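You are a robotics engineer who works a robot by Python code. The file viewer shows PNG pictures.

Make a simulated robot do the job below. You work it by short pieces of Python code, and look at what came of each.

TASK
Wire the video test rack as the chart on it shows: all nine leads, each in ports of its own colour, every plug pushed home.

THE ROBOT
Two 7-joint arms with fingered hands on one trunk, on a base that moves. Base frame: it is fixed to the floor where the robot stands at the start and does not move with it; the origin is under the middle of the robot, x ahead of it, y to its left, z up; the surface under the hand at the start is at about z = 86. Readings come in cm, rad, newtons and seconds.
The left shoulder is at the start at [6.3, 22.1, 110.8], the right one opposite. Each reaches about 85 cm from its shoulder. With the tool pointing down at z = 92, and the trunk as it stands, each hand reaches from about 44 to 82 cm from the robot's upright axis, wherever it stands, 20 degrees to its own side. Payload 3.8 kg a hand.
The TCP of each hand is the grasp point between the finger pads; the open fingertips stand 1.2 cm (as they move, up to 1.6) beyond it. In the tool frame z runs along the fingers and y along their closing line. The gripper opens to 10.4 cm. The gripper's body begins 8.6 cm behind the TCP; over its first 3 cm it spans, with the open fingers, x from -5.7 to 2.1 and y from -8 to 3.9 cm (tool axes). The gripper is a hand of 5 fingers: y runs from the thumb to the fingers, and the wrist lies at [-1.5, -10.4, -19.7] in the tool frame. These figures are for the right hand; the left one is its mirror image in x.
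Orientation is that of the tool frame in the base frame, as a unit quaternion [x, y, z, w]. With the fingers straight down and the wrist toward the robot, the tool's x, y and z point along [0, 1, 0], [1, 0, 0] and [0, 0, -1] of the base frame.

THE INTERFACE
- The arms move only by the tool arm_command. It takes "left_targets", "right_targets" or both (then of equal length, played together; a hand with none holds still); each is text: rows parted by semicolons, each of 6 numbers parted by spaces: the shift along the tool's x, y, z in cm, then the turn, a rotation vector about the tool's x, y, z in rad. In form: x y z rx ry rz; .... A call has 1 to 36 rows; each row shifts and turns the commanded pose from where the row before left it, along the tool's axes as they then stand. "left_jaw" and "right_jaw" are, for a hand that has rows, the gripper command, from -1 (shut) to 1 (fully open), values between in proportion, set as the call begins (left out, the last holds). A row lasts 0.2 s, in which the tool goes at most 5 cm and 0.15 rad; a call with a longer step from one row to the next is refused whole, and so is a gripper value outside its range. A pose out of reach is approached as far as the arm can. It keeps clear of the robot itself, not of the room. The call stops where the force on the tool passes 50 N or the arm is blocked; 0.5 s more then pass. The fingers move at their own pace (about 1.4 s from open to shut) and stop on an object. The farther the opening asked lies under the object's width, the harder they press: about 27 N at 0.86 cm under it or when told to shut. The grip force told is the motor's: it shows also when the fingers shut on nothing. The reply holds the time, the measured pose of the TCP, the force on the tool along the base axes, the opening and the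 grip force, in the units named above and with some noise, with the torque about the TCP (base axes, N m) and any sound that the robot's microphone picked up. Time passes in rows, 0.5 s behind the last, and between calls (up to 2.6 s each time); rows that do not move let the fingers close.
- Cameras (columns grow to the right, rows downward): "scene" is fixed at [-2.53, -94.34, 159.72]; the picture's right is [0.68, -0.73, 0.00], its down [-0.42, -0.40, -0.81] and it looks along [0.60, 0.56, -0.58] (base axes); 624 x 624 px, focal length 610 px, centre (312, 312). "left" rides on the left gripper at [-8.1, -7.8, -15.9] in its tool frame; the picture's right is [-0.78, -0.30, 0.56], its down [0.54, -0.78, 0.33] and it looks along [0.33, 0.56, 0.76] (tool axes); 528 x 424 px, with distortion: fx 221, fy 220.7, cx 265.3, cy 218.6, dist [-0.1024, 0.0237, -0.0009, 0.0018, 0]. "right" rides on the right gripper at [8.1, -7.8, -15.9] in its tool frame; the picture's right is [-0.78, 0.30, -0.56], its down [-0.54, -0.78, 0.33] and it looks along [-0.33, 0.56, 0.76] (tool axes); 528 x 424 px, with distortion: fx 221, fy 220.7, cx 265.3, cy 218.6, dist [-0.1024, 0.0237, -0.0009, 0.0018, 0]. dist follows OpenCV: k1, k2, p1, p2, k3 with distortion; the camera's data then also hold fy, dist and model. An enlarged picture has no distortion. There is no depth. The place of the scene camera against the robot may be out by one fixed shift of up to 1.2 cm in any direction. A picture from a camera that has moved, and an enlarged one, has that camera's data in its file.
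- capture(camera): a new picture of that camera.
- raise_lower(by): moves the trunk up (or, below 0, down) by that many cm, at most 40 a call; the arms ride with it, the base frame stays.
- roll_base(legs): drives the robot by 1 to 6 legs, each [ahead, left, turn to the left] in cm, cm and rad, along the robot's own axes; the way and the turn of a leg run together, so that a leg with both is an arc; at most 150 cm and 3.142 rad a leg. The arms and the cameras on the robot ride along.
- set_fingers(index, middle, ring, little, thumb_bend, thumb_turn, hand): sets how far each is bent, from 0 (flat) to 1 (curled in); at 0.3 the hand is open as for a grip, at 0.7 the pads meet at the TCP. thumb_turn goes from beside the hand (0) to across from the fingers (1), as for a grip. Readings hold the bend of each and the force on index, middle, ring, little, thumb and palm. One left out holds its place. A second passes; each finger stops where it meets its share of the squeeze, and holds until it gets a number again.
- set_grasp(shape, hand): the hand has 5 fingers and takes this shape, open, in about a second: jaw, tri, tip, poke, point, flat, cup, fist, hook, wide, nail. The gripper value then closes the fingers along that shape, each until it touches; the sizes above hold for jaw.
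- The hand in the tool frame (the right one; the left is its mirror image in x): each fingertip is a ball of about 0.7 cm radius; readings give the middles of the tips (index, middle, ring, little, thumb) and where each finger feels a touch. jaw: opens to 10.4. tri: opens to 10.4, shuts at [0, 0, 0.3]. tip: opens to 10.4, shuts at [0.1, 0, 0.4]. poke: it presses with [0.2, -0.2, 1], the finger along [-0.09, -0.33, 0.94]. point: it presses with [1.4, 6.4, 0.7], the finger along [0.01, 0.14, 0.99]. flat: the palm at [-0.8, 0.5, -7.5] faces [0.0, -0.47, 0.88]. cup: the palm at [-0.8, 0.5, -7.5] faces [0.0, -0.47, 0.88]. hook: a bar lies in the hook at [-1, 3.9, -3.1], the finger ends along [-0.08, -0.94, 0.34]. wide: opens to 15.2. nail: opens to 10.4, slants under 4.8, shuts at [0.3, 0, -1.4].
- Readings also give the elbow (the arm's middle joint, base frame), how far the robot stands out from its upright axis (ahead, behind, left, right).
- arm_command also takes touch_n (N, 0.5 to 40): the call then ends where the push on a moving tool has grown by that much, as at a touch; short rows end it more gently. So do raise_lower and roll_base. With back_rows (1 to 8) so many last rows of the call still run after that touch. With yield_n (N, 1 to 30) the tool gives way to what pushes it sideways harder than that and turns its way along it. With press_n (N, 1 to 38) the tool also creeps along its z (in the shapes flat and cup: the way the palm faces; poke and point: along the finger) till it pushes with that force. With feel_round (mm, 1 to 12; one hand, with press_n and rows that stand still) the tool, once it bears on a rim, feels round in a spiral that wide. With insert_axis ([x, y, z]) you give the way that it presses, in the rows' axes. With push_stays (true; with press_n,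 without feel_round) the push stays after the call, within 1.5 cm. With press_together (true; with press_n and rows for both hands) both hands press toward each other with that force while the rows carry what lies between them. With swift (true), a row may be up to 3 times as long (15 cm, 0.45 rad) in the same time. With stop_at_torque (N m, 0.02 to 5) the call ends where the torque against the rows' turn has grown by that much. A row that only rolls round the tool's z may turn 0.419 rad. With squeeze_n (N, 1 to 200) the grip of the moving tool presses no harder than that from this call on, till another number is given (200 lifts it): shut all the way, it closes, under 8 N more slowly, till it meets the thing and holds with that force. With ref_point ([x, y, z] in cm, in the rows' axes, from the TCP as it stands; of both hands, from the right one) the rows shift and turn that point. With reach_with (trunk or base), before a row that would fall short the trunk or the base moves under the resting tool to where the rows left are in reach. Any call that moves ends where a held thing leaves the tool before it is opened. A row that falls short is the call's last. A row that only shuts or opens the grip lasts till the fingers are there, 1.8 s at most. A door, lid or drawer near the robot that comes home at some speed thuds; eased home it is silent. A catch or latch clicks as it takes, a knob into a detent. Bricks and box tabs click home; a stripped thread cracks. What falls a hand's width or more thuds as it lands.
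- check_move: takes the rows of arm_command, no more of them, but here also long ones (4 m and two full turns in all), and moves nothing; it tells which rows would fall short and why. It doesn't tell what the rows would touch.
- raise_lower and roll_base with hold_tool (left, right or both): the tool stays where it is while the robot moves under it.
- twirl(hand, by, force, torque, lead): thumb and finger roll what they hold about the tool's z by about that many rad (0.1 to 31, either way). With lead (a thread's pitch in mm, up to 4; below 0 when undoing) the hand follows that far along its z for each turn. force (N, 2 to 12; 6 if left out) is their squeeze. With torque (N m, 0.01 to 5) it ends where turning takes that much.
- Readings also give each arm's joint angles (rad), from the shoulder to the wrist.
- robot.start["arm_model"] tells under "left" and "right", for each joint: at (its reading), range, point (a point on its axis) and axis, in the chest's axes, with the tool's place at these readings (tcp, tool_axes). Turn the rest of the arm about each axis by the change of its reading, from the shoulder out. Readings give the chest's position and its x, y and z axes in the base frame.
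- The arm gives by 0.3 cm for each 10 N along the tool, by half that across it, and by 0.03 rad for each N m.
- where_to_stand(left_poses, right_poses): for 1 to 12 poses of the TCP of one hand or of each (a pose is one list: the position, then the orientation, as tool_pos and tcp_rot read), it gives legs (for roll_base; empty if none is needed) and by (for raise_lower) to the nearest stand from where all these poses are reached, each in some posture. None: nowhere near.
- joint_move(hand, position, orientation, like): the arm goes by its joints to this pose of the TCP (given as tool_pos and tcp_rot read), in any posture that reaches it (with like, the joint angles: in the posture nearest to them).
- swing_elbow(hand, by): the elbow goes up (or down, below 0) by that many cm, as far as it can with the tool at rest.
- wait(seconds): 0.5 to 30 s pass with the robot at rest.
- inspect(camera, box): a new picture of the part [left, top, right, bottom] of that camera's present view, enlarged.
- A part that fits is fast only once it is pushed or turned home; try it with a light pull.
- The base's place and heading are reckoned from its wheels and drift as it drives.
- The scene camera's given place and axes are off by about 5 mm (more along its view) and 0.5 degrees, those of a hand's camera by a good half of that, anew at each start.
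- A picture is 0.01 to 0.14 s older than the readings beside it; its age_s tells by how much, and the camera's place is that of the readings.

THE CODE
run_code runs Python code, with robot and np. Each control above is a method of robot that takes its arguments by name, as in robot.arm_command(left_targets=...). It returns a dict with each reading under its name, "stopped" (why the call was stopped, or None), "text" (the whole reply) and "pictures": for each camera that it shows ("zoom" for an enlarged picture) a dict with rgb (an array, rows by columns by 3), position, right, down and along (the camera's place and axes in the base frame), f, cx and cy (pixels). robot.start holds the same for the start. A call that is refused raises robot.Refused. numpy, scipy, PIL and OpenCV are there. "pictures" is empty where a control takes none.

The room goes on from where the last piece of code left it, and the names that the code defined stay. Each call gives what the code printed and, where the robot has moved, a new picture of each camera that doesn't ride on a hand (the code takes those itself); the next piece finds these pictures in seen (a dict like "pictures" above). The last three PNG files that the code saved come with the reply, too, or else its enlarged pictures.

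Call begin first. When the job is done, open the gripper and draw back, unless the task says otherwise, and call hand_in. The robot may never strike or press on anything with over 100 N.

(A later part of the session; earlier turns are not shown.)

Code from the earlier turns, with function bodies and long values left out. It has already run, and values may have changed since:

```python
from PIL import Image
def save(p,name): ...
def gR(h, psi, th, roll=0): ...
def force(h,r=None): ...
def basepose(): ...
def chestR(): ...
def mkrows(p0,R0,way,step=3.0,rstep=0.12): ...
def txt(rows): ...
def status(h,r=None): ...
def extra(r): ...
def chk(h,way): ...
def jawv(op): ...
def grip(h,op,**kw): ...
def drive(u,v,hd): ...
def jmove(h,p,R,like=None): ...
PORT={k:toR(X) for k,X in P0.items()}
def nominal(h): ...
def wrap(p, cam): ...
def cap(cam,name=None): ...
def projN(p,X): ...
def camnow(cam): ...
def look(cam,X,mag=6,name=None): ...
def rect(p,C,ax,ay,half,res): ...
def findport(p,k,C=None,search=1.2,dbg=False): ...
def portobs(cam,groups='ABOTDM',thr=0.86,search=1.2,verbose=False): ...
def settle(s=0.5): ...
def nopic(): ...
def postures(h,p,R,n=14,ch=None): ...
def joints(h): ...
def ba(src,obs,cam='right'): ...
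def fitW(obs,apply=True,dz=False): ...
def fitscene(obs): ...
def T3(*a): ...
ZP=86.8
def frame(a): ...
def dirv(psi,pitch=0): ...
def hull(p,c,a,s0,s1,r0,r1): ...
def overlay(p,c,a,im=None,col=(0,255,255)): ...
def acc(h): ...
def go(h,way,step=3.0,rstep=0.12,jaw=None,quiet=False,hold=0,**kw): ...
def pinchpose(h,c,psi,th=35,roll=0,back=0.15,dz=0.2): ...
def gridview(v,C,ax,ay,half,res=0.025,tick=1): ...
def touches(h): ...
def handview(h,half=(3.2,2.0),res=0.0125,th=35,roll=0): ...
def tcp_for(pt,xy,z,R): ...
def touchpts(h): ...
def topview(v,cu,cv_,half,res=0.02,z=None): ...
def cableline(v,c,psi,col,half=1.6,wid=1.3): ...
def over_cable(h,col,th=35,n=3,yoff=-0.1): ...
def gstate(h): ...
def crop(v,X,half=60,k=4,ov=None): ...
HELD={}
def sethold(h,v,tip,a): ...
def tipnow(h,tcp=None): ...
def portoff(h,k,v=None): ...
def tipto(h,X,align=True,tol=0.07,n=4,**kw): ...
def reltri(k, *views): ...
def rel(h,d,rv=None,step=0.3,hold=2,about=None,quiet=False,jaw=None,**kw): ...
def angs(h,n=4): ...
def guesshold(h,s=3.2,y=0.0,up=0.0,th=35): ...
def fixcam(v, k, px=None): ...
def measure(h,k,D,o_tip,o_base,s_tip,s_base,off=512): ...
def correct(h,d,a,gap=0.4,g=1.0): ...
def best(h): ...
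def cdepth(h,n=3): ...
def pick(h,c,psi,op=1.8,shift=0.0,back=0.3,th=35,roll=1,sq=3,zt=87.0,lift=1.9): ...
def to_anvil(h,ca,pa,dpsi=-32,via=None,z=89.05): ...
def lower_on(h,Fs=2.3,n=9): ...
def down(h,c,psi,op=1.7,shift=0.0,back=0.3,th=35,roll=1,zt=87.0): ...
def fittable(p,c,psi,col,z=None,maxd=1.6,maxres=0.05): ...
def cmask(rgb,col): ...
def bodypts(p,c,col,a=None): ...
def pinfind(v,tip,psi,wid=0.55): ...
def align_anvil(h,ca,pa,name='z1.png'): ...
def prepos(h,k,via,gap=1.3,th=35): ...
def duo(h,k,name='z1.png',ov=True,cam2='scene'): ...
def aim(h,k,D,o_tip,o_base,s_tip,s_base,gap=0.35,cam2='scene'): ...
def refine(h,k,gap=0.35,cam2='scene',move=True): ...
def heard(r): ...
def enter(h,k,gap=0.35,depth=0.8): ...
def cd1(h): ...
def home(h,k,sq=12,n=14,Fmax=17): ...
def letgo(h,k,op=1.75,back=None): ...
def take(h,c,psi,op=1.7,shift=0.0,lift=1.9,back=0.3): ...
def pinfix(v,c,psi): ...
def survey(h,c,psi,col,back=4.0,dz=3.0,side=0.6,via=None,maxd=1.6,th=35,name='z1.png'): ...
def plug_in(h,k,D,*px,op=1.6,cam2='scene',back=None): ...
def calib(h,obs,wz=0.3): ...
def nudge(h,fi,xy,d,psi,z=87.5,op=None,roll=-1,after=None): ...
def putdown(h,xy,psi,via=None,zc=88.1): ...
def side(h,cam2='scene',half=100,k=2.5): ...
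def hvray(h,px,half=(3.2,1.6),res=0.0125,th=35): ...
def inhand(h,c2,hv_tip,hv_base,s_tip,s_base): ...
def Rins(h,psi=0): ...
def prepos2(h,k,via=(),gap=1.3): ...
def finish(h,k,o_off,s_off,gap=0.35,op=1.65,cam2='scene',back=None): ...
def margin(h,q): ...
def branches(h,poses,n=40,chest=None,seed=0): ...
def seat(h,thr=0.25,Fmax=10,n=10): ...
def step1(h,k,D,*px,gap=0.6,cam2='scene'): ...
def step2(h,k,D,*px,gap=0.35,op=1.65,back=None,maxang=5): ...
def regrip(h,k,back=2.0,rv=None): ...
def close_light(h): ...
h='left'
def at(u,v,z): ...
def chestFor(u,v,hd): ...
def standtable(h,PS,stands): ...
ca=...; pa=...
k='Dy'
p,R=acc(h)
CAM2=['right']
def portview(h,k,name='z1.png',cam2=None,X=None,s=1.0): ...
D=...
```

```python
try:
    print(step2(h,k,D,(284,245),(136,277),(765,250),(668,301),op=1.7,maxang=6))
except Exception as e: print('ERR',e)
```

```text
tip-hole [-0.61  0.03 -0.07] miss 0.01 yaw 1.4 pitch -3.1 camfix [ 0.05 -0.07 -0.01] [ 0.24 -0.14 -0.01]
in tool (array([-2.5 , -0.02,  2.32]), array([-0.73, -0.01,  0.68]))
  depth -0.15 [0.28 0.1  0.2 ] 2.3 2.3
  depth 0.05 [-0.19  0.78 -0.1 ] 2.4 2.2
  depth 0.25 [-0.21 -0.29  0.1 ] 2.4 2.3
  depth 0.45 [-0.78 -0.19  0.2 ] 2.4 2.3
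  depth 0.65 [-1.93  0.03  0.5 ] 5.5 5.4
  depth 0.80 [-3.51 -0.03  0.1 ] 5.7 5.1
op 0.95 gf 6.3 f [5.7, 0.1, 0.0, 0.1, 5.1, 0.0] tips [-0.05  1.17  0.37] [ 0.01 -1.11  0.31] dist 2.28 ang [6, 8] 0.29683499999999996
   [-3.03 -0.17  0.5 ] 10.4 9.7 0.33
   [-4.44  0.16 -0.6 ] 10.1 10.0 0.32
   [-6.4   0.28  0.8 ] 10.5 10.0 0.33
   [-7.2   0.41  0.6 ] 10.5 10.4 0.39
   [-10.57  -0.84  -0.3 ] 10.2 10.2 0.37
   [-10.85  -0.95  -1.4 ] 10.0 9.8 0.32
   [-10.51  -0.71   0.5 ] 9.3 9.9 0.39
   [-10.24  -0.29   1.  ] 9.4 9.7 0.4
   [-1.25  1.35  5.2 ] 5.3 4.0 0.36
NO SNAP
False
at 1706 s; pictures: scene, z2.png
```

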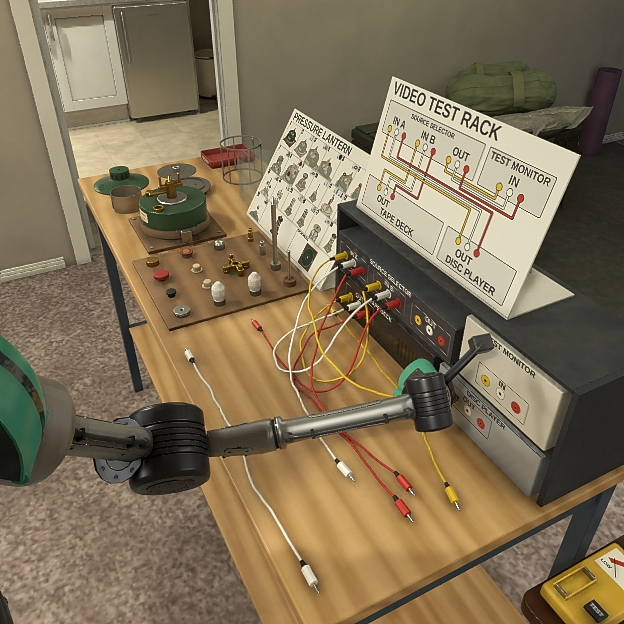

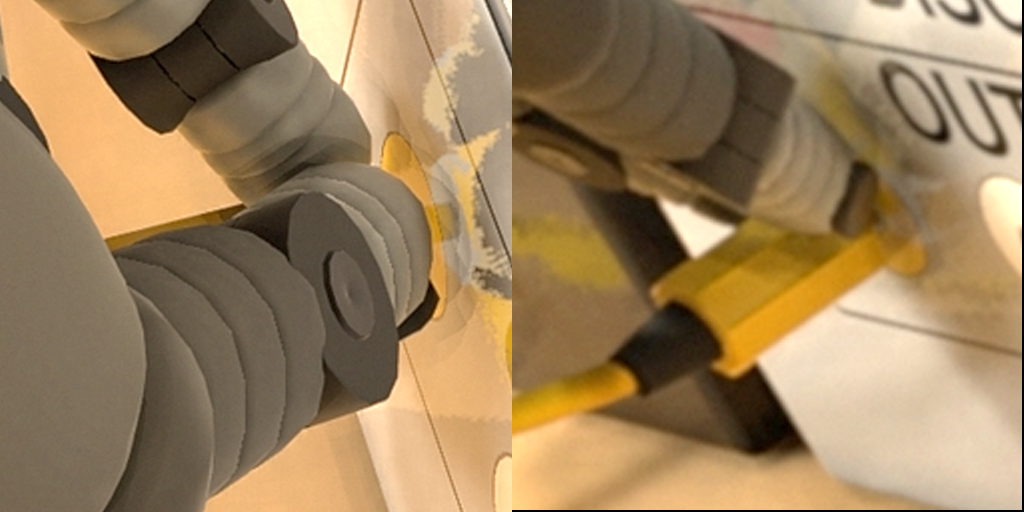

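```python
def redo(h,k,rv=None,op=1.7,back=None,sq=13):
    F=force(h); rel(h,[0.03*F[0],0,0.02*F[2]],step=0.1,hold=3,quiet=True)
    r=grip(h,1.85,squeeze_n=3); r=settle(0.8); print(force(h),gstate(h))
    regrip(h,k,rv=rv)
    portview(h,k,'z1.png')
    for i in range(3):
        r=grip(h,0.3,squeeze_n=6); r=settle(0.6); cd=cdepth(h,3); print(force(h),gstate(h),cd)
        if cd is None: portview(h,k,'z2.png'); return None
        if abs(cd-0.2)<0.075: break
        grip(h,1.85,squeeze_n=3); settle(0.6); rel(h,[0,0,float(np.clip(-(cd-0.2)*1.6,-0.3,0.3))],step=0.1,hold=4)
    else:
        portview(h,k,'z2.png'); return None
    if home(h,k,sq=sq): letgo(h,k,op=op,back=back); return True
    return False
print(redo(h,k))
```

```text
[-0.08  0.5  -0.6 ] op 1.88 gf 0.1 f [0.0, 0.0, 0.1, 0.1, 0.0, 0.0] tips [-0.08  1.66  0.39] [-0.01 -1.79  0.31] dist 3.45 ang []
move [-0.87  0.25 -0.88]
   [ 81.52 -34.46  91.32] F [-0.76  0.04 -0.1 ] 0.1 0.1
left [ 0.03  0.03 -0.45]
   [ 81.6  -34.46  90.96] F [-0.13  0.06 -0.5 ] 0.1 0.1
left [-0.08  0.07  0.01]
[-0.17 -2.41 -0.7 ] op 1.05 gf 5.9 f [3.9, 0.0, 0.0, 0.0, 6.2, 0.1] tips [-0.13  1.04  0.27] [ 0.03 -1.25  0.24] dist 2.30 ang [4, 1] 0.2172566666666667
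   [-3.21 -2.26  1.  ] 10.5 12.7 0.19
   [-5.88 -1.98  0.  ] 10.9 12.8 0.18
   [-7.01 -1.23 -0.3 ] 11.3 12.8 0.16
   [-10.88  -2.02   0.2 ] 11.3 13.5 0.13
   [-12.53  -1.89   0.  ] 10.2 12.6 0.25
  ! ['heard: snap']
   [-9.67 -1.25 -0.7 ] 10.7 12.5 0.22
 open [-0.32 -0.87  0.5 ] [0.0, 0.1, 0.0, 0.1, 0.0, 0.0]
True
at 1734 s; pictures: scene, z1.png, z2.png, z3.png
```

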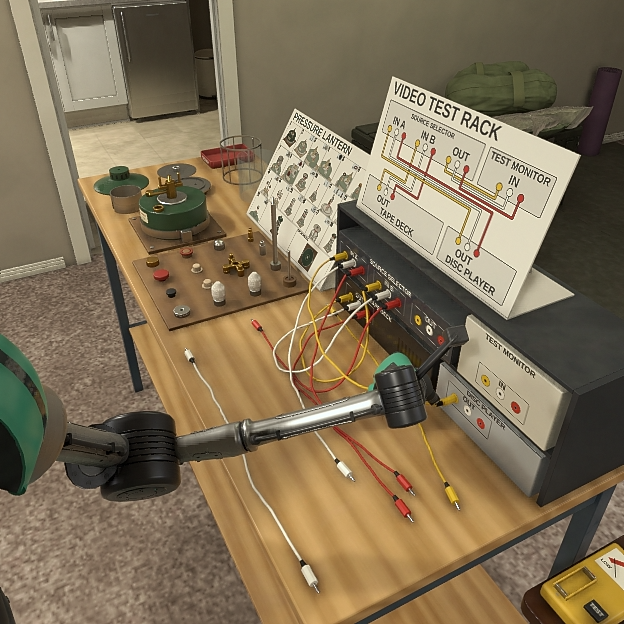

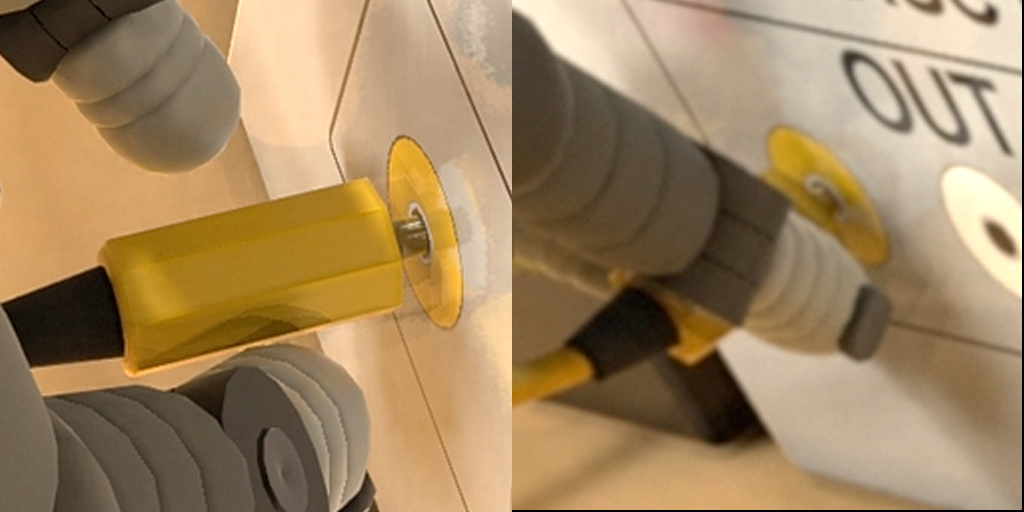

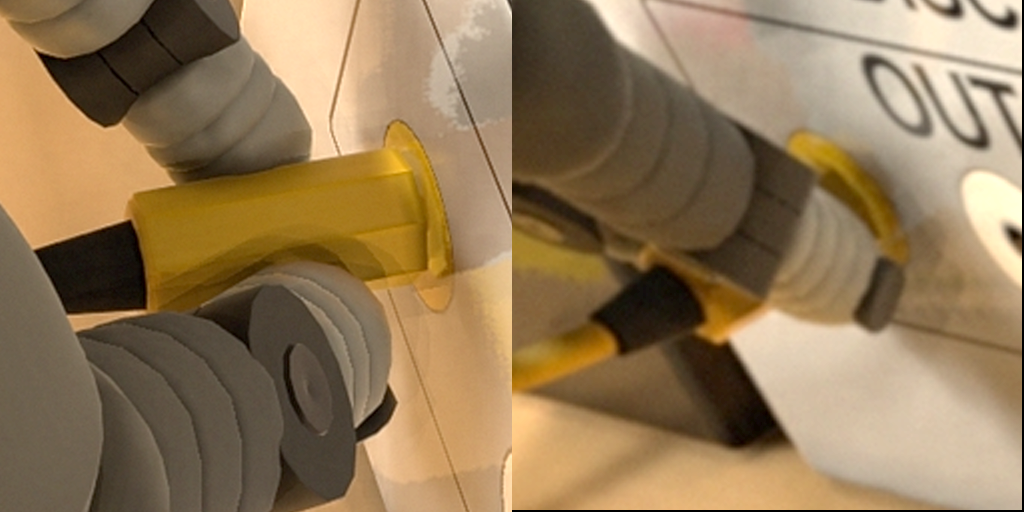

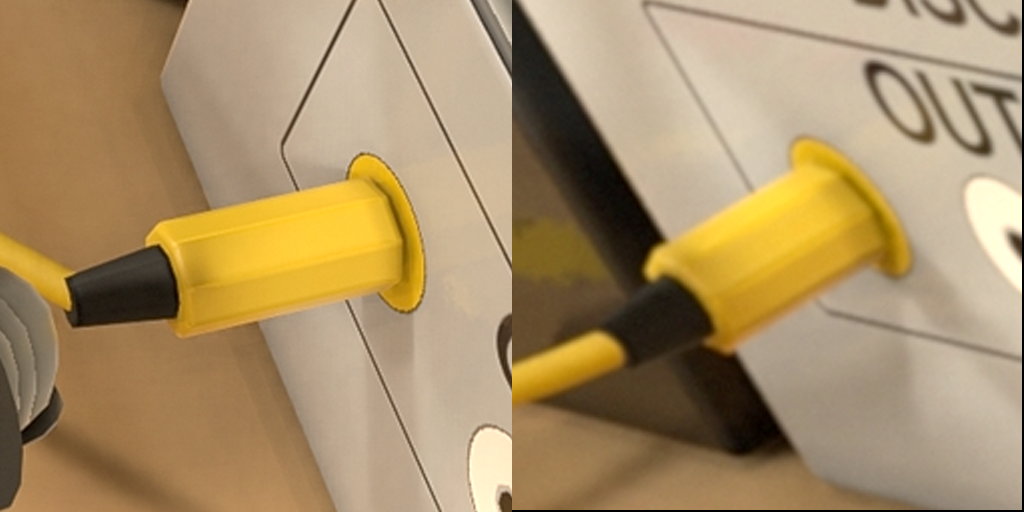

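```python
def step2(h,k,D,*px,gap=0.35,op=1.65,back=None,maxang=6):
    d,a=measure(h,k,D,*px); ang=np.degrees(np.arccos(a[0]))
    if np.hypot(d[1],d[2])>0.4 or ang>maxang: print('NOT ALIGNED'); return None
    rel(h,np.array([-gap,0,0])-d,step=0.15,quiet=True); s=enter(h,k)
    if s<0.55: print('ENTRY STOPPED EARLY'); return False
    cd=cdepth(h,3); good=cd is not None and abs(cd-0.21)<0.06
    if home(h,k,n=14 if good else 4): letgo(h,k,op=op,back=back); return True
    p,R=best(h); dep=(p+R@HELD[h][0]-PORT[k])[0]; print('no snap yet; tip depth by pose %.2f'%dep)
    if dep<0.9: return False
    return redo(h,k,op=op,back=back)
p,R=acc(h)
go(h,[(p+[-3,-1,3],R),(np.array([66,-35,97.]),gR(h,-70,35))],step=2,rstep=0.1,hold=1); joints(h)
look('scene',[70,-22,90],2.2,'z3.png')
try:
    c,psi=survey(h,ca[:2],pa,'w',back=3.0,dz=4.0); joints(h)
    v=look(h,[68.6,-41.5,ZP],4.5); save(v,'z2.png'); ca,pa=fittable(v,[68.6,-41.5],-86,'r'); ca=pinfix(v,ca,pa)
    Image.fromarray(overlay(v,ca,dirv(pa))).save('z2.png'); print(c,psi,ca,pa)
except Exception as e: print('ERR',e)
```

```text
left p [ 66.24 -34.84  96.93] F [-0.17  0.47 -0.7 ] op 1.66 gf 0.1 stop None err [ 0.24  0.16 -0.07] 0.3
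   q [-0.47  0.93  0.54  1.94  0.98 -0.85  0.92] elbow [ 20.35 -17.69 109.88] chest z 125.38
plug w [ 62.26 -36.4   86.8 ] psi -83.1 res 0.025
  pin says 0.03
   q [-0.61  0.86  0.57  1.84  1.38 -0.73  0.34] elbow [ 17.27 -17.94 109.43] chest z 125.41
plug r [ 69.05 -42.64  86.8 ] psi -87.5 res 0.018
  pin says 0.01
[ 62.27 -36.44  86.8 ] -83.12326684612462 [ 69.05 -42.65  86.8 ] -87.53834386952448
at 1739 s; pictures: scene, z3.png, z1.png, z2.png
```

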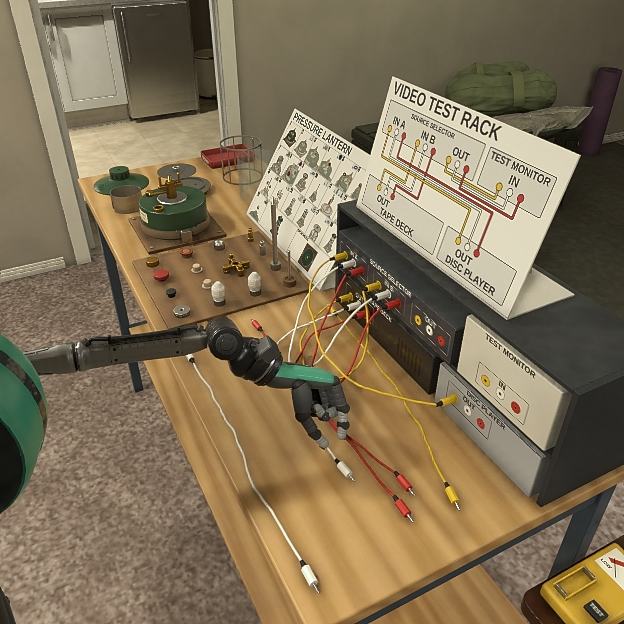

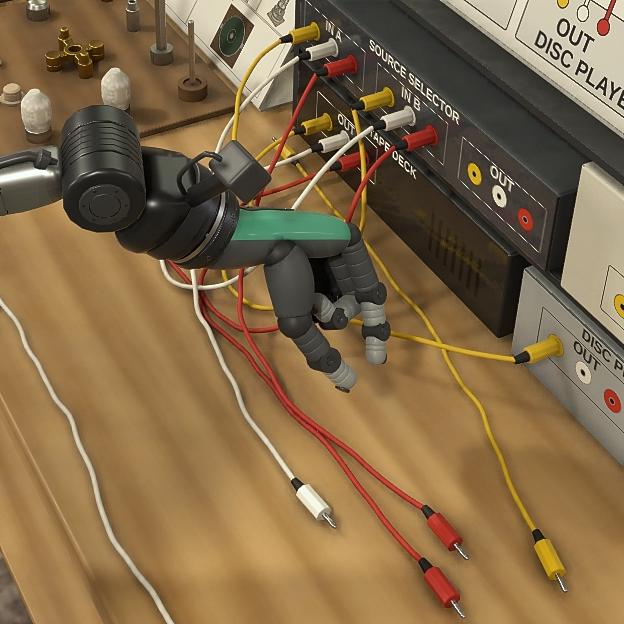

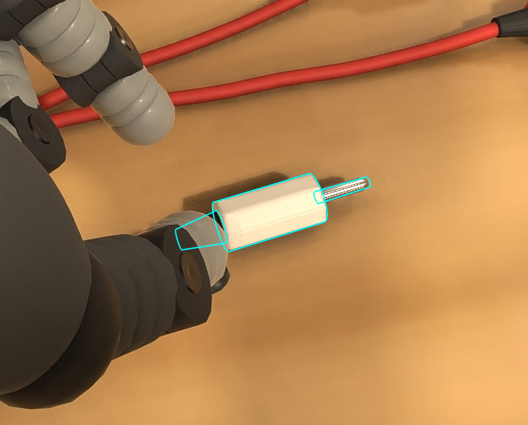

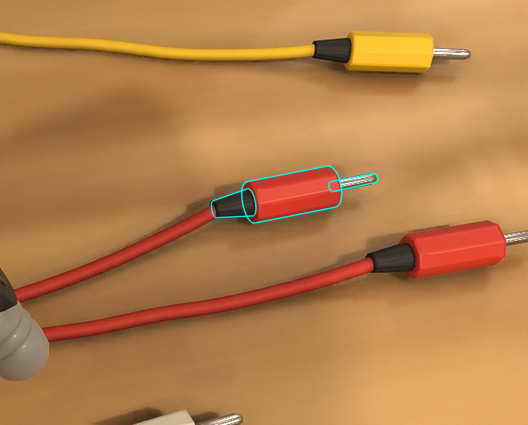

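```python
try:
    take(h,c,psi,op=1.7,back=0.25)
    im=to_anvil(h,ca,pa,dpsi=-23); print(force(h)); align_anvil(h,ca,pa); cd=cdepth(h,2); print(gstate(h),cd); joints(h)
    if cd is not None and cd<0.6: seat(h,thr=0.27)
except Exception as e: print('ERR',e)
print(best(h)[0],gstate(h))
```

```text
down z 87.22 [ 0.63 -0.83  1.8 ] [1.1, 0.0, 0.0, 0.0, 0.0, 0.0]
 close 0.7 [0.66 0.24 2.9 ] op 1.23 gf 2.1 f [3.9, 0.1, 0.0, 0.0, 1.9, 0.0] tips [-0.07  1.06  0.37] [ 0.1 -1.3  0.1] dist 2.38 ang [69, 24] 0.5998125
 held op 0.99 gf 2.4 f [1.8, 0.0, 0.1, 0.1, 1.6, 0.0] tips [-0.07  1.06  0.37] [-0.07 -1.28  0.26] dist 2.34 ang [16, 26] 0.47404
 over anvil [0.15 0.03 0.03] op 0.99 gf 2.9 f [2.1, 0.1, 0.1, 0.0, 1.9, 0.0] tips [-0.07  1.06  0.37] [-0.08 -1.16  0.27] dist 2.22 ang [16, 27]
[ 0.81  0.41 -0.4 ]
 anvil off [-0.13  0.05  0.  ]
 anvil off [-0.02  0.02  0.  ]
op 0.99 gf 2.7 f [2.0, 0.1, 0.1, 0.0, 2.0, 0.0] tips [-0.07  1.06  0.37] [-0.08 -1.16  0.27] dist 2.22 ang [10, 22] 0.42281749999999996
   q [-0.13  0.71  0.14  1.83  0.53 -0.84  1.12] elbow [ 23.24 -24.3  103.14] chest z 125.47
 on anvil i 3 z 88.34 [-0.39  0.18  2.4 ] op 1.01 gf 2.9 f [3.1, 0.0, 0.0, 0.0, 2.7, 0.1] tips [-0.07  1.06  0.37] [-0.14 -1.18  0.34] dist 2.24 ang [17, 21]
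   [ 0.89 -0.1   3.9 ] 3.5 0.36158499999999993
   [ 0.14 -0.37  4.7 ] 3.6 0.3868433333333333
   [ 0.22 -0.02  4.9 ] 3.5 0.34780666666666665
   [-0.27  0.43  4.3 ] 3.2 0.320075
   [1.36 0.08 3.1 ] 3.6 0.20757333333333333
 seated op 1.06 gf 3.1 f [2.9, 0.0, 0.0, 0.0, 2.8, 0.1] tips [-0.08  1.21  0.46] [-0.01 -1.27  0.3 ] dist 2.49 ang [-14, 1] 0.24045
[ 68.86 -42.3   88.84] op 1.06 gf 2.8 f [2.8, 0.0, 0.0, 0.0, 3.0, 0.1] tips [-0.08  1.21  0.46] [-0.01 -1.27  0.3 ] dist 2.49 ang [-13, -1]
at 1781 s; pictures: scene, z2.png, z1.png, z3.png
```

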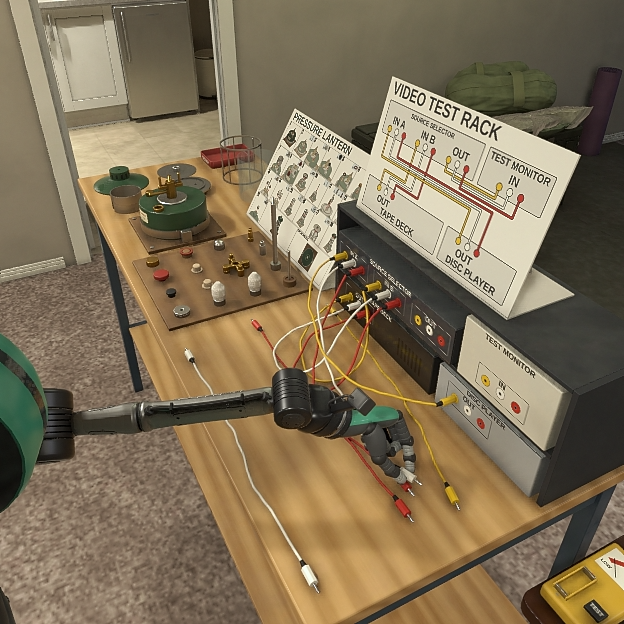

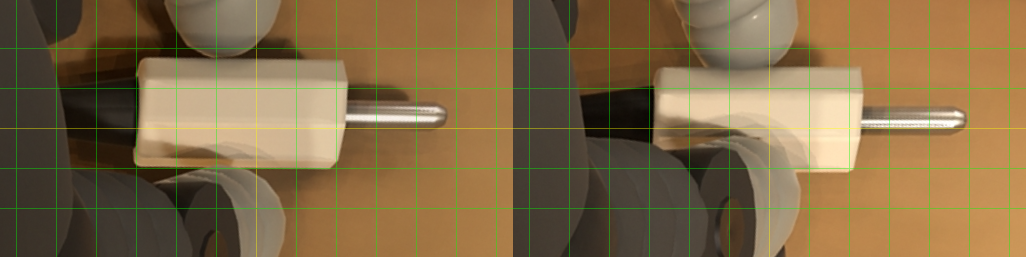

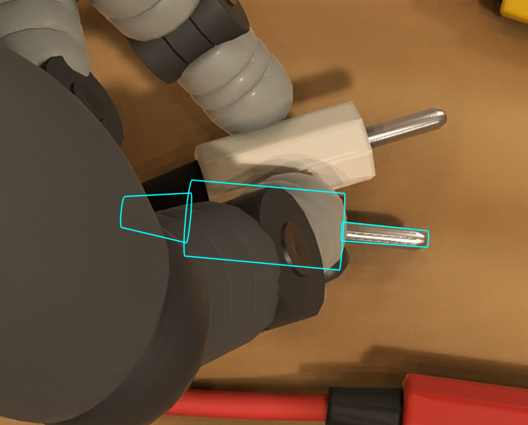

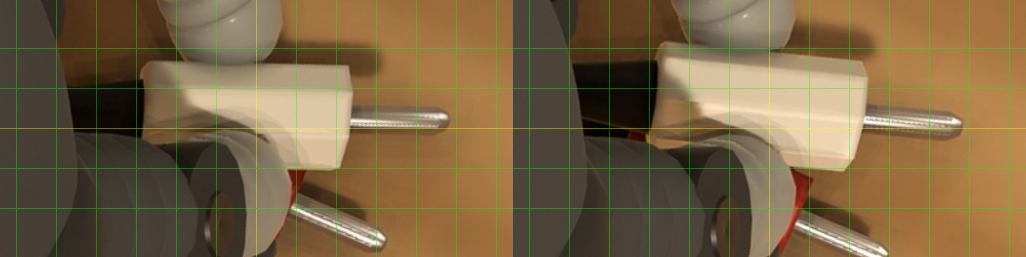

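```python
k='Dw'
p,R=acc(h)
r=go(h,[(p+[0,0.7,2.5],R),(np.array([71,-39.5,94.5]),gR(h,-40,35))],step=0.6,rstep=0.05,hold=2); print(gstate(h))
prepos(h,k,via=[(np.array([75,-38.3,93.5]),gR(h,-12,35))],gap=1.4); joints(h)
D=duo(h,k,cam2='right'); look('scene',[72,-20,92],2.2,'z2.png')
```

```text
left p [ 71.09 -39.87  94.33] F [ 0.54 -0.87  0.4 ] op 1.06 gf 3.3 stop None err [ 0.09 -0.37 -0.17] 0.12
op 1.06 gf 3.3 f [3.0, 0.1, 0.1, 0.0, 2.8, 0.0] tips [-0.08  1.21  0.46] [-0.01 -1.27  0.3 ] dist 2.49 ang [-14, -4]
left p [ 79.   -37.35  91.17] F [-0.05  0.41  0.2 ] op 1.06 gf 2.9 stop None err [-0.07  0.24  0.16] 0.32
op 1.06 gf 2.9 f [2.6, 0.0, 0.1, 0.0, 2.5, 0.0] tips [-0.08  1.21  0.46] [-0.08 -1.17  0.3 ] dist 2.39 ang [-13, -5]
   q [ 0.52  0.35 -0.06  1.33 -0.46 -1.47  2.04] elbow [ 35.21 -38.7  101.92] chest z 125.26
at 1788 s; pictures: scene, z1.png, z2.png
```

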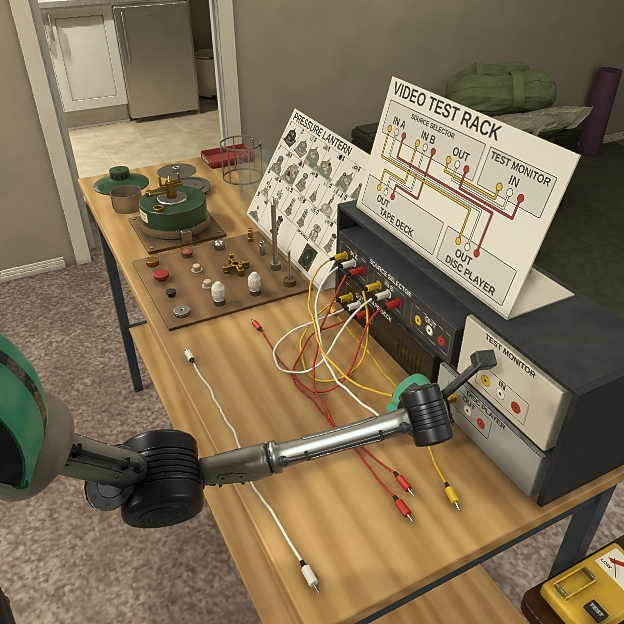

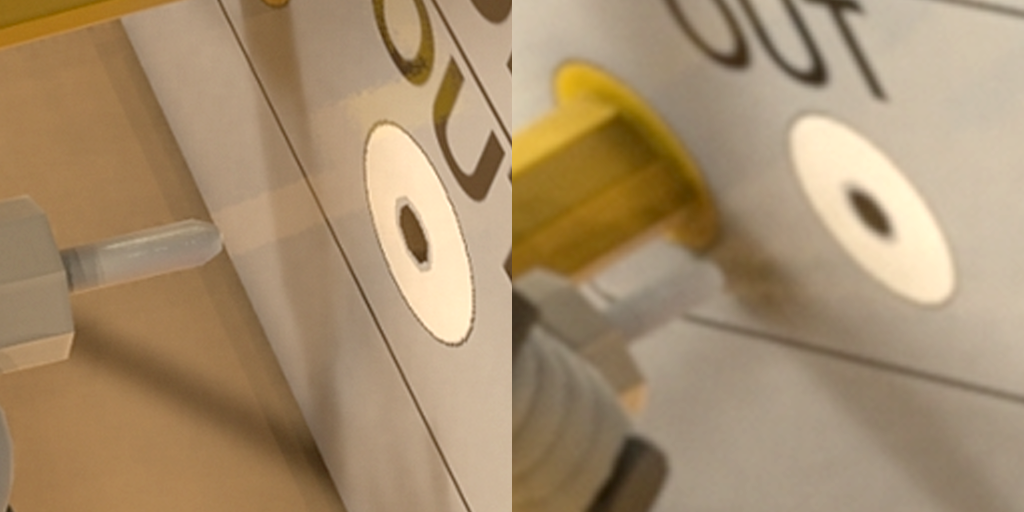

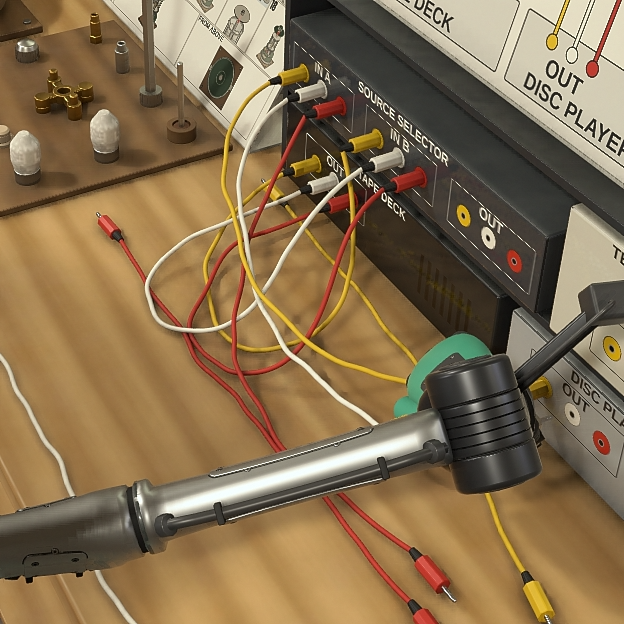

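```python
try:
    D=step1(h,k,D,(222,238),(66,272),(722,275),(615,324),cam2='right')
except Exception as e: print('ERR',e)
```

```text
tip-hole [-1.45  0.39  0.02] miss 0.00 yaw -1.5 pitch -5.1 camfix [0.05 0.02 0.03] [ 0.2  -0.1   0.05]
in tool (array([-2.5 , -0.04,  2.01]), array([-0.77, -0.03,  0.64]))
   [ 80.04 -37.67  90.79] F [0.62 0.34 1.1 ] 2.8 2.7
op 1.06 gf 2.9 f [2.8, 0.0, 0.0, 0.0, 2.7, 0.1] tips [-0.08  1.21  0.46] [-0.08 -1.17  0.3 ] dist 2.39 ang [-15, -1]
   q [ 0.51  0.33 -0.07  1.3  -0.52 -1.41  2.15] elbow [ 35.15 -39.3  101.41] chest z 125.26
at 1790 s; pictures: scene, z1.png
```

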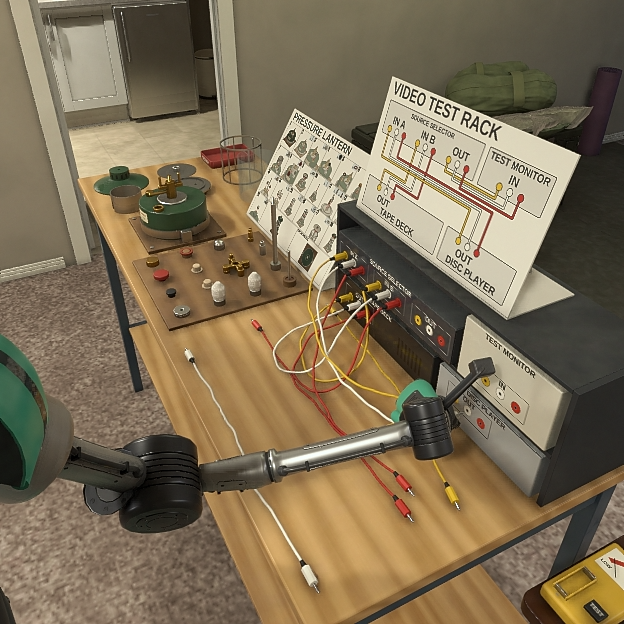

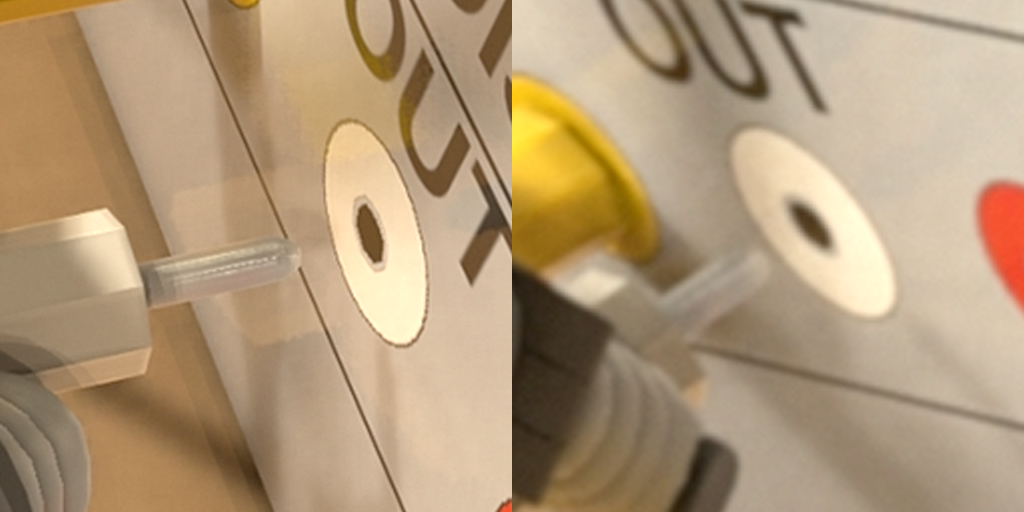

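```python
try:
    print(step2(h,k,D,(301,255),(144,286),(769,262),(672,322),op=1.65))
except Exception as e: print('ERR',e)
```

```text
tip-hole [-0.58  0.01 -0.06] miss 0.01 yaw -1.7 pitch 0.6 camfix [-0.11  0.08 -0.01] [ 0.19 -0.09  0.06]
in tool (array([-2.48, -0.07,  2.01]), array([-0.77, -0.06,  0.63]))
  depth -0.15 [-0.51  0.24 -0.4 ] 2.8 2.6
  depth 0.05 [ 0.42 -0.27 -0.1 ] 2.7 2.7
  depth 0.25 [-1.03  0.47 -1.3 ] 2.8 2.4
  depth 0.45 [-1.22  0.4  -0.1 ] 3.0 2.4
  depth 0.65 [-2.12  0.81 -0.2 ] 6.0 5.1
  depth 0.80 [-3.72  0.53 -0.3 ] 5.4 5.1
op 0.89 gf 6.1 f [5.4, 0.0, 0.1, 0.1, 5.1, 0.0] tips [-0.16  1.21  0.43] [-0.03 -1.11  0.2 ] dist 2.33 ang [-4, 8] 0.19937749999999999
   [-2.19  1.    0.2 ] 10.9 10.3 0.29
   [-5.23 -0.56  0.9 ] 10.8 10.9 0.27
   [-7.55  0.5  -0.6 ] 11.9 11.6 0.22
   [-9.21  0.09  0.1 ] 11.7 12.1 0.26
   [-11.92  -0.38  -0.3 ] 11.7 12.3 0.23
   [-12.6    0.32  -0.4 ] 11.4 11.7 0.23
  ! ['heard: snap']
   [-9.11 -0.19  0.2 ] 10.9 11.2 0.2
 open [0.43 0.27 0.3 ] [0.0, 0.0, 0.1, 0.0, 0.0, 0.0]
True
at 1822 s; pictures: scene, z2.png, z3.png
```

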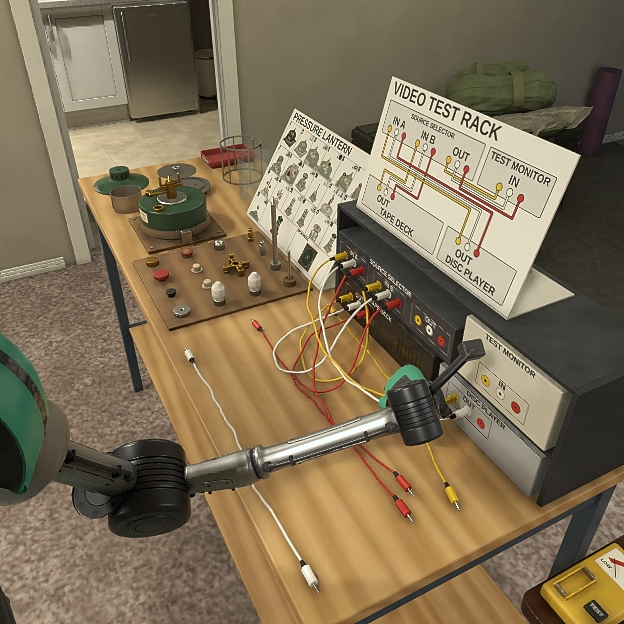

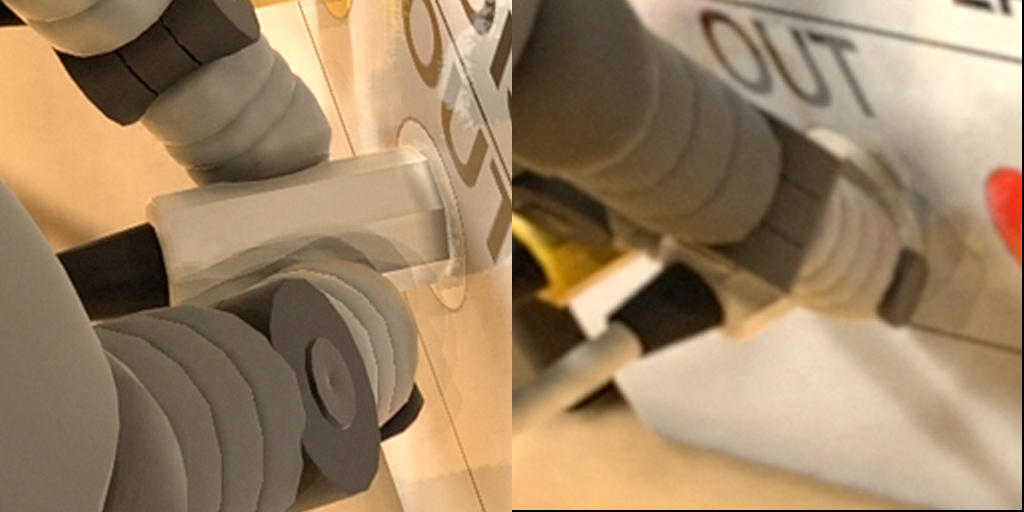

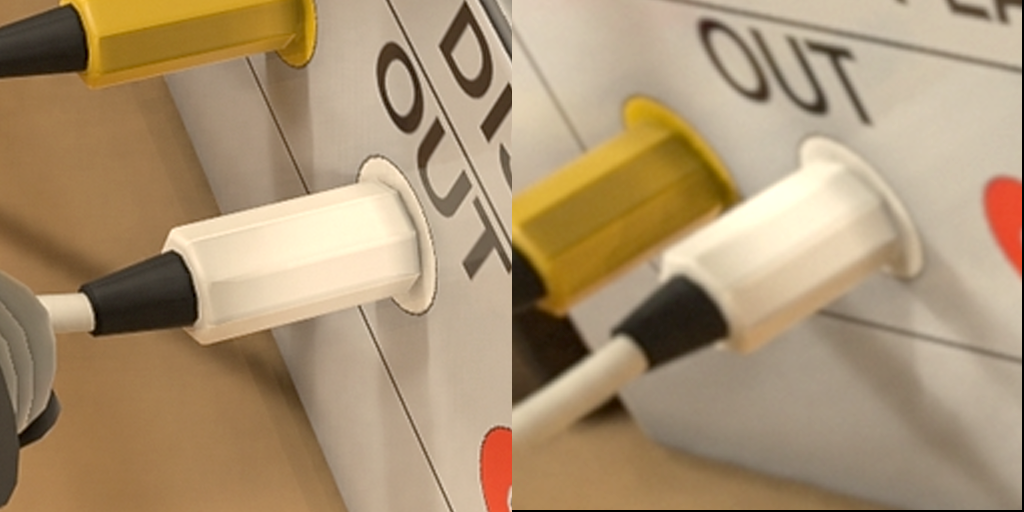

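```python
p,R=acc(h)
go(h,[(p+[-3,-1,3],R),(np.array([70,-41,97.]),gR(h,-70,35))],step=2,rstep=0.1,hold=1); joints(h)
look('scene',[70,-22,90],2.2,'z3.png')
try:
    c,psi=survey(h,ca[:2],pa,'r',back=3.0,dz=4.5); joints(h)
    v=look(h,[72.6,-47.3,ZP],4.5); save(v,'z2.png'); ca,pa=fittable(v,[72.6,-47.3],-100,'y'); ca=pinfix(v,ca,pa)
    Image.fromarray(overlay(v,ca,dirv(pa))).save('z2.png'); print(c,psi,ca,pa)
except Exception as e: print('ERR',e)
```

```text
left p [ 69.99 -40.84  97.17] F [ 0.27 -0.43  0.1 ] op 1.5 gf 0.1 stop None err [-0.01  0.16  0.17] 0.39
   q [-0.07  0.79  0.27  1.88  0.76 -1.01  0.95] elbow [ 25.27 -22.9  105.03] chest z 125.27
plug r [ 68.75 -42.57  86.8 ] psi -87.8 res 0.019
  pin says 0.01
   q [-0.1   0.84  0.26  1.65  1.22 -0.88  0.36] elbow [ 24.99 -21.97 105.73] chest z 125.27
plug y [ 73.81 -47.63  86.8 ] psi -104.5 res 0.011
  pin says 0.01
[ 68.75 -42.58  86.8 ] -87.76004339355201 [ 73.81 -47.64  86.8 ] -104.53293566172825
at 1827 s; pictures: scene, z3.png, z1.png, z2.png
```

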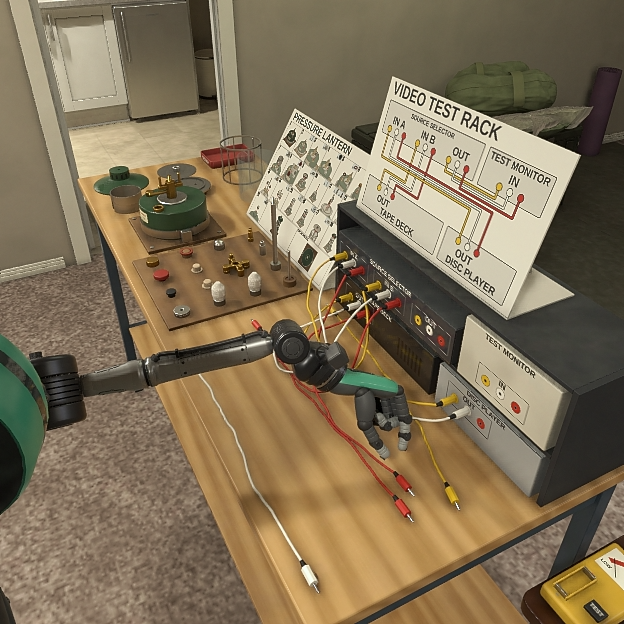

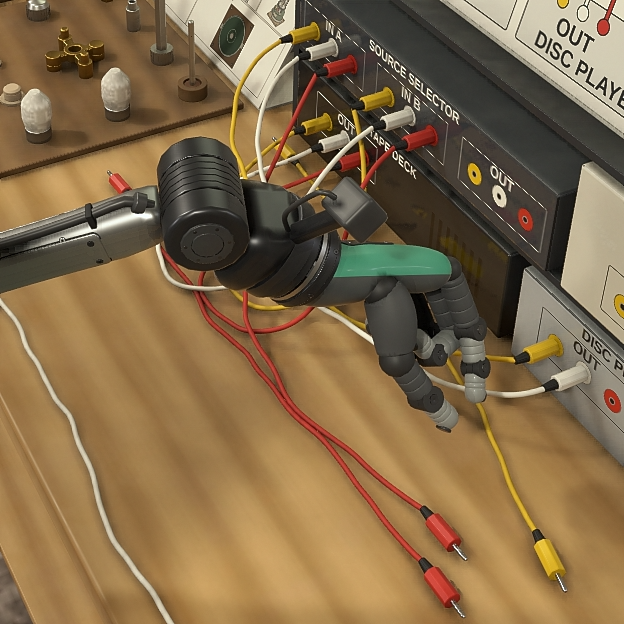

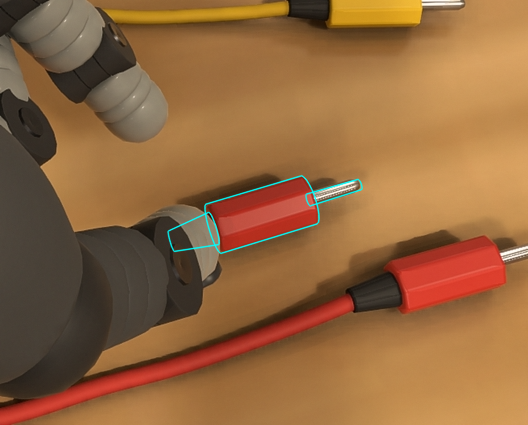

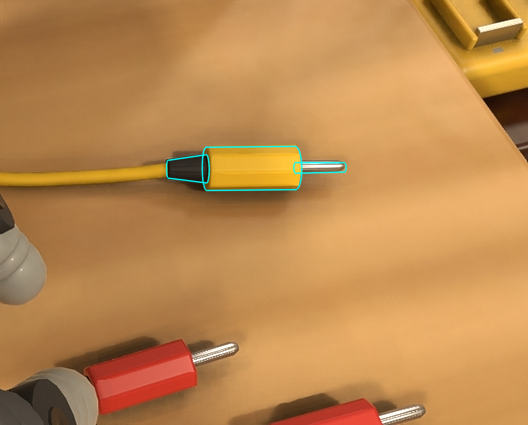

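```python
try:
    take(h,c,psi,op=1.7,back=0.25)
    im=to_anvil(h,ca,pa,dpsi=-25); print(force(h)); align_anvil(h,ca,pa); cd=cdepth(h,2); print(gstate(h),cd); joints(h)
    if cd is not None and cd<0.6: seat(h,thr=0.27)
except Exception as e: print('ERR',e)
print(best(h)[0],gstate(h))
```

```text
down z 87.11 [ 0.15 -0.69  2.5 ] [1.2, 0.0, 0.0, 0.1, 1.7, 0.0]
 close 0.7 [0.31 1.18 2.2 ] op 1.13 gf 2.9 f [4.6, 0.0, 0.0, 0.0, 2.3, 0.0] tips [-0.08  1.25  0.45] [-0.09 -1.26  0.23] dist 2.52 ang [47, 24] 0.6059375
 held op 1.12 gf 3.0 f [2.1, 0.0, 0.1, 0.1, 2.0, 0.0] tips [-0.08  1.25  0.45] [-0.09 -1.26  0.23] dist 2.52 ang [11, 13] 0.3648575
 over anvil [-0.17  0.07  0.04] op 1.12 gf 3.9 f [2.1, 0.0, 0.1, 0.1, 1.9, 0.1] tips [-0.08  1.25  0.45] [-0.09 -1.26  0.23] dist 2.52 ang [3, 19]
[-0.4   0.49 -0.9 ]
 anvil off [ 0.26 -0.1   0.  ]
 anvil off [ 0.06 -0.01  0.  ]
op 1.12 gf 3.4 f [2.1, 0.1, 0.0, 0.0, 2.1, 0.1] tips [-0.08  1.25  0.45] [-0.09 -1.26  0.23] dist 2.52 ang [6, 15] 0.37836749999999997
   q [ 0.2   0.67 -0.02  1.54  0.81 -0.84  0.68] elbow [ 29.71 -27.69 102.73] chest z 125.27
 on anvil i 5 z 88.18 [0.31 0.33 4.6 ] op 1.13 gf 3.0 f [3.3, 0.0, 0.0, 0.0, 3.0, 0.1] tips [-0.08  1.25  0.45] [-0.14 -1.08  0.21] dist 2.34 ang [8, 21]
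   [ 1.62 -0.04  3.7 ] 3.8 0.40747
   [ 0.47 -0.68  3.  ] 3.5 0.4238266666666667
   [-0.27 -0.42  4.4 ] 3.2 0.4532033333333333
   [1.3 0.8 5.3] 3.5 0.4934883333333333
   [-0.64  0.29  5.9 ] 3.5 0.4965799999999999
   [0.14 1.33 7.4 ] 3.7 0.49056
   [-0.64  1.15  6.8 ] 3.0 0.4580683333333333
   [0.83 0.63 7.2 ] 3.4 0.42161
   [-1.02  1.01  7.9 ] 3.1 0.4128833333333333
   [-0.14  1.23  7.7 ] 3.0 0.4231033333333333
 seated op 0.88 gf 3.1 f [2.5, 0.1, 0.0, 0.0, 2.5, 0.0] tips [-0.11  1.07  0.35] [-0.13 -1.23  0.3 ] dist 2.30 ang [13, 8] 0.27535375
[ 73.98 -47.46  88.15] op 0.88 gf 3.1 f [2.6, 0.0, 0.1, 0.1, 2.6, 0.0] tips [-0.11  1.07  0.35] [-0.13 -1.23  0.3 ] dist 2.30 ang [-1, 12]
at 1884 s; pictures: scene, z2.png, z1.png, z3.png
```

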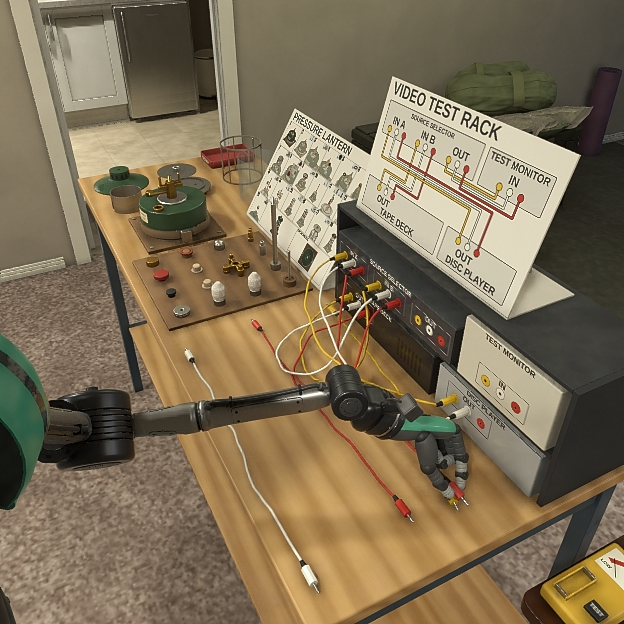

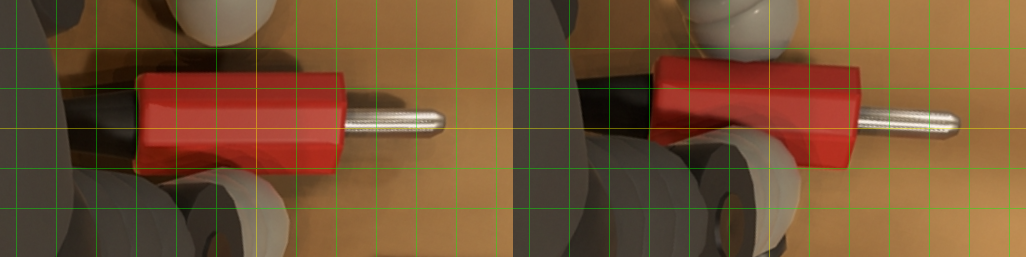

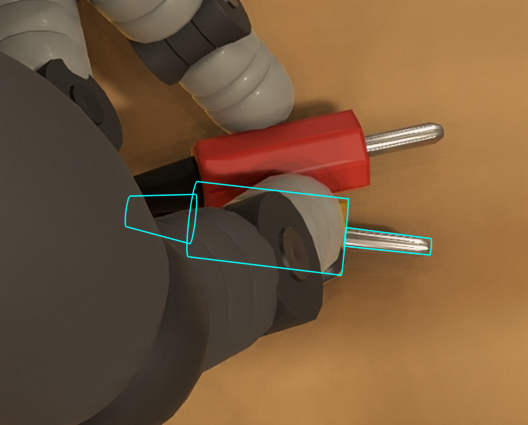

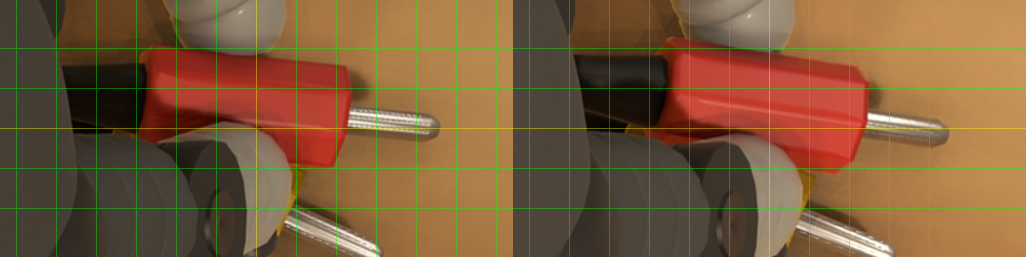

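```python
p,R=acc(h)
r=go(h,[(p+[0,0.5,1.5],R),(np.array([73,-45,91.5]),gR(h,-60,35))],step=0.5,rstep=0.05,hold=3); print(gstate(h),cdepth(h,3))
hv=handview(h,half=(3.2,1.6)); c2=side(h,'right'); c3=side(h,'scene')
Image.fromarray(hv).save('z1.png'); Image.fromarray(np.hstack([c2['rgb'],c3['rgb']])).save('z2.png')
```

```text
left p [ 73.   -44.99  91.47] F [ 0.96 -0.28 -0.9 ] op 0.88 gf 3.0 stop None err [ 0.    0.01 -0.03] 0.29
op 0.88 gf 3.0 f [2.6, 0.1, 0.0, 0.1, 2.5, 0.1] tips [-0.11  1.07  0.35] [-0.13 -1.23  0.3 ] dist 2.30 ang [2, 7] 0.28303333333333336
at 1888 s; pictures: scene, z1.png, z2.png
```

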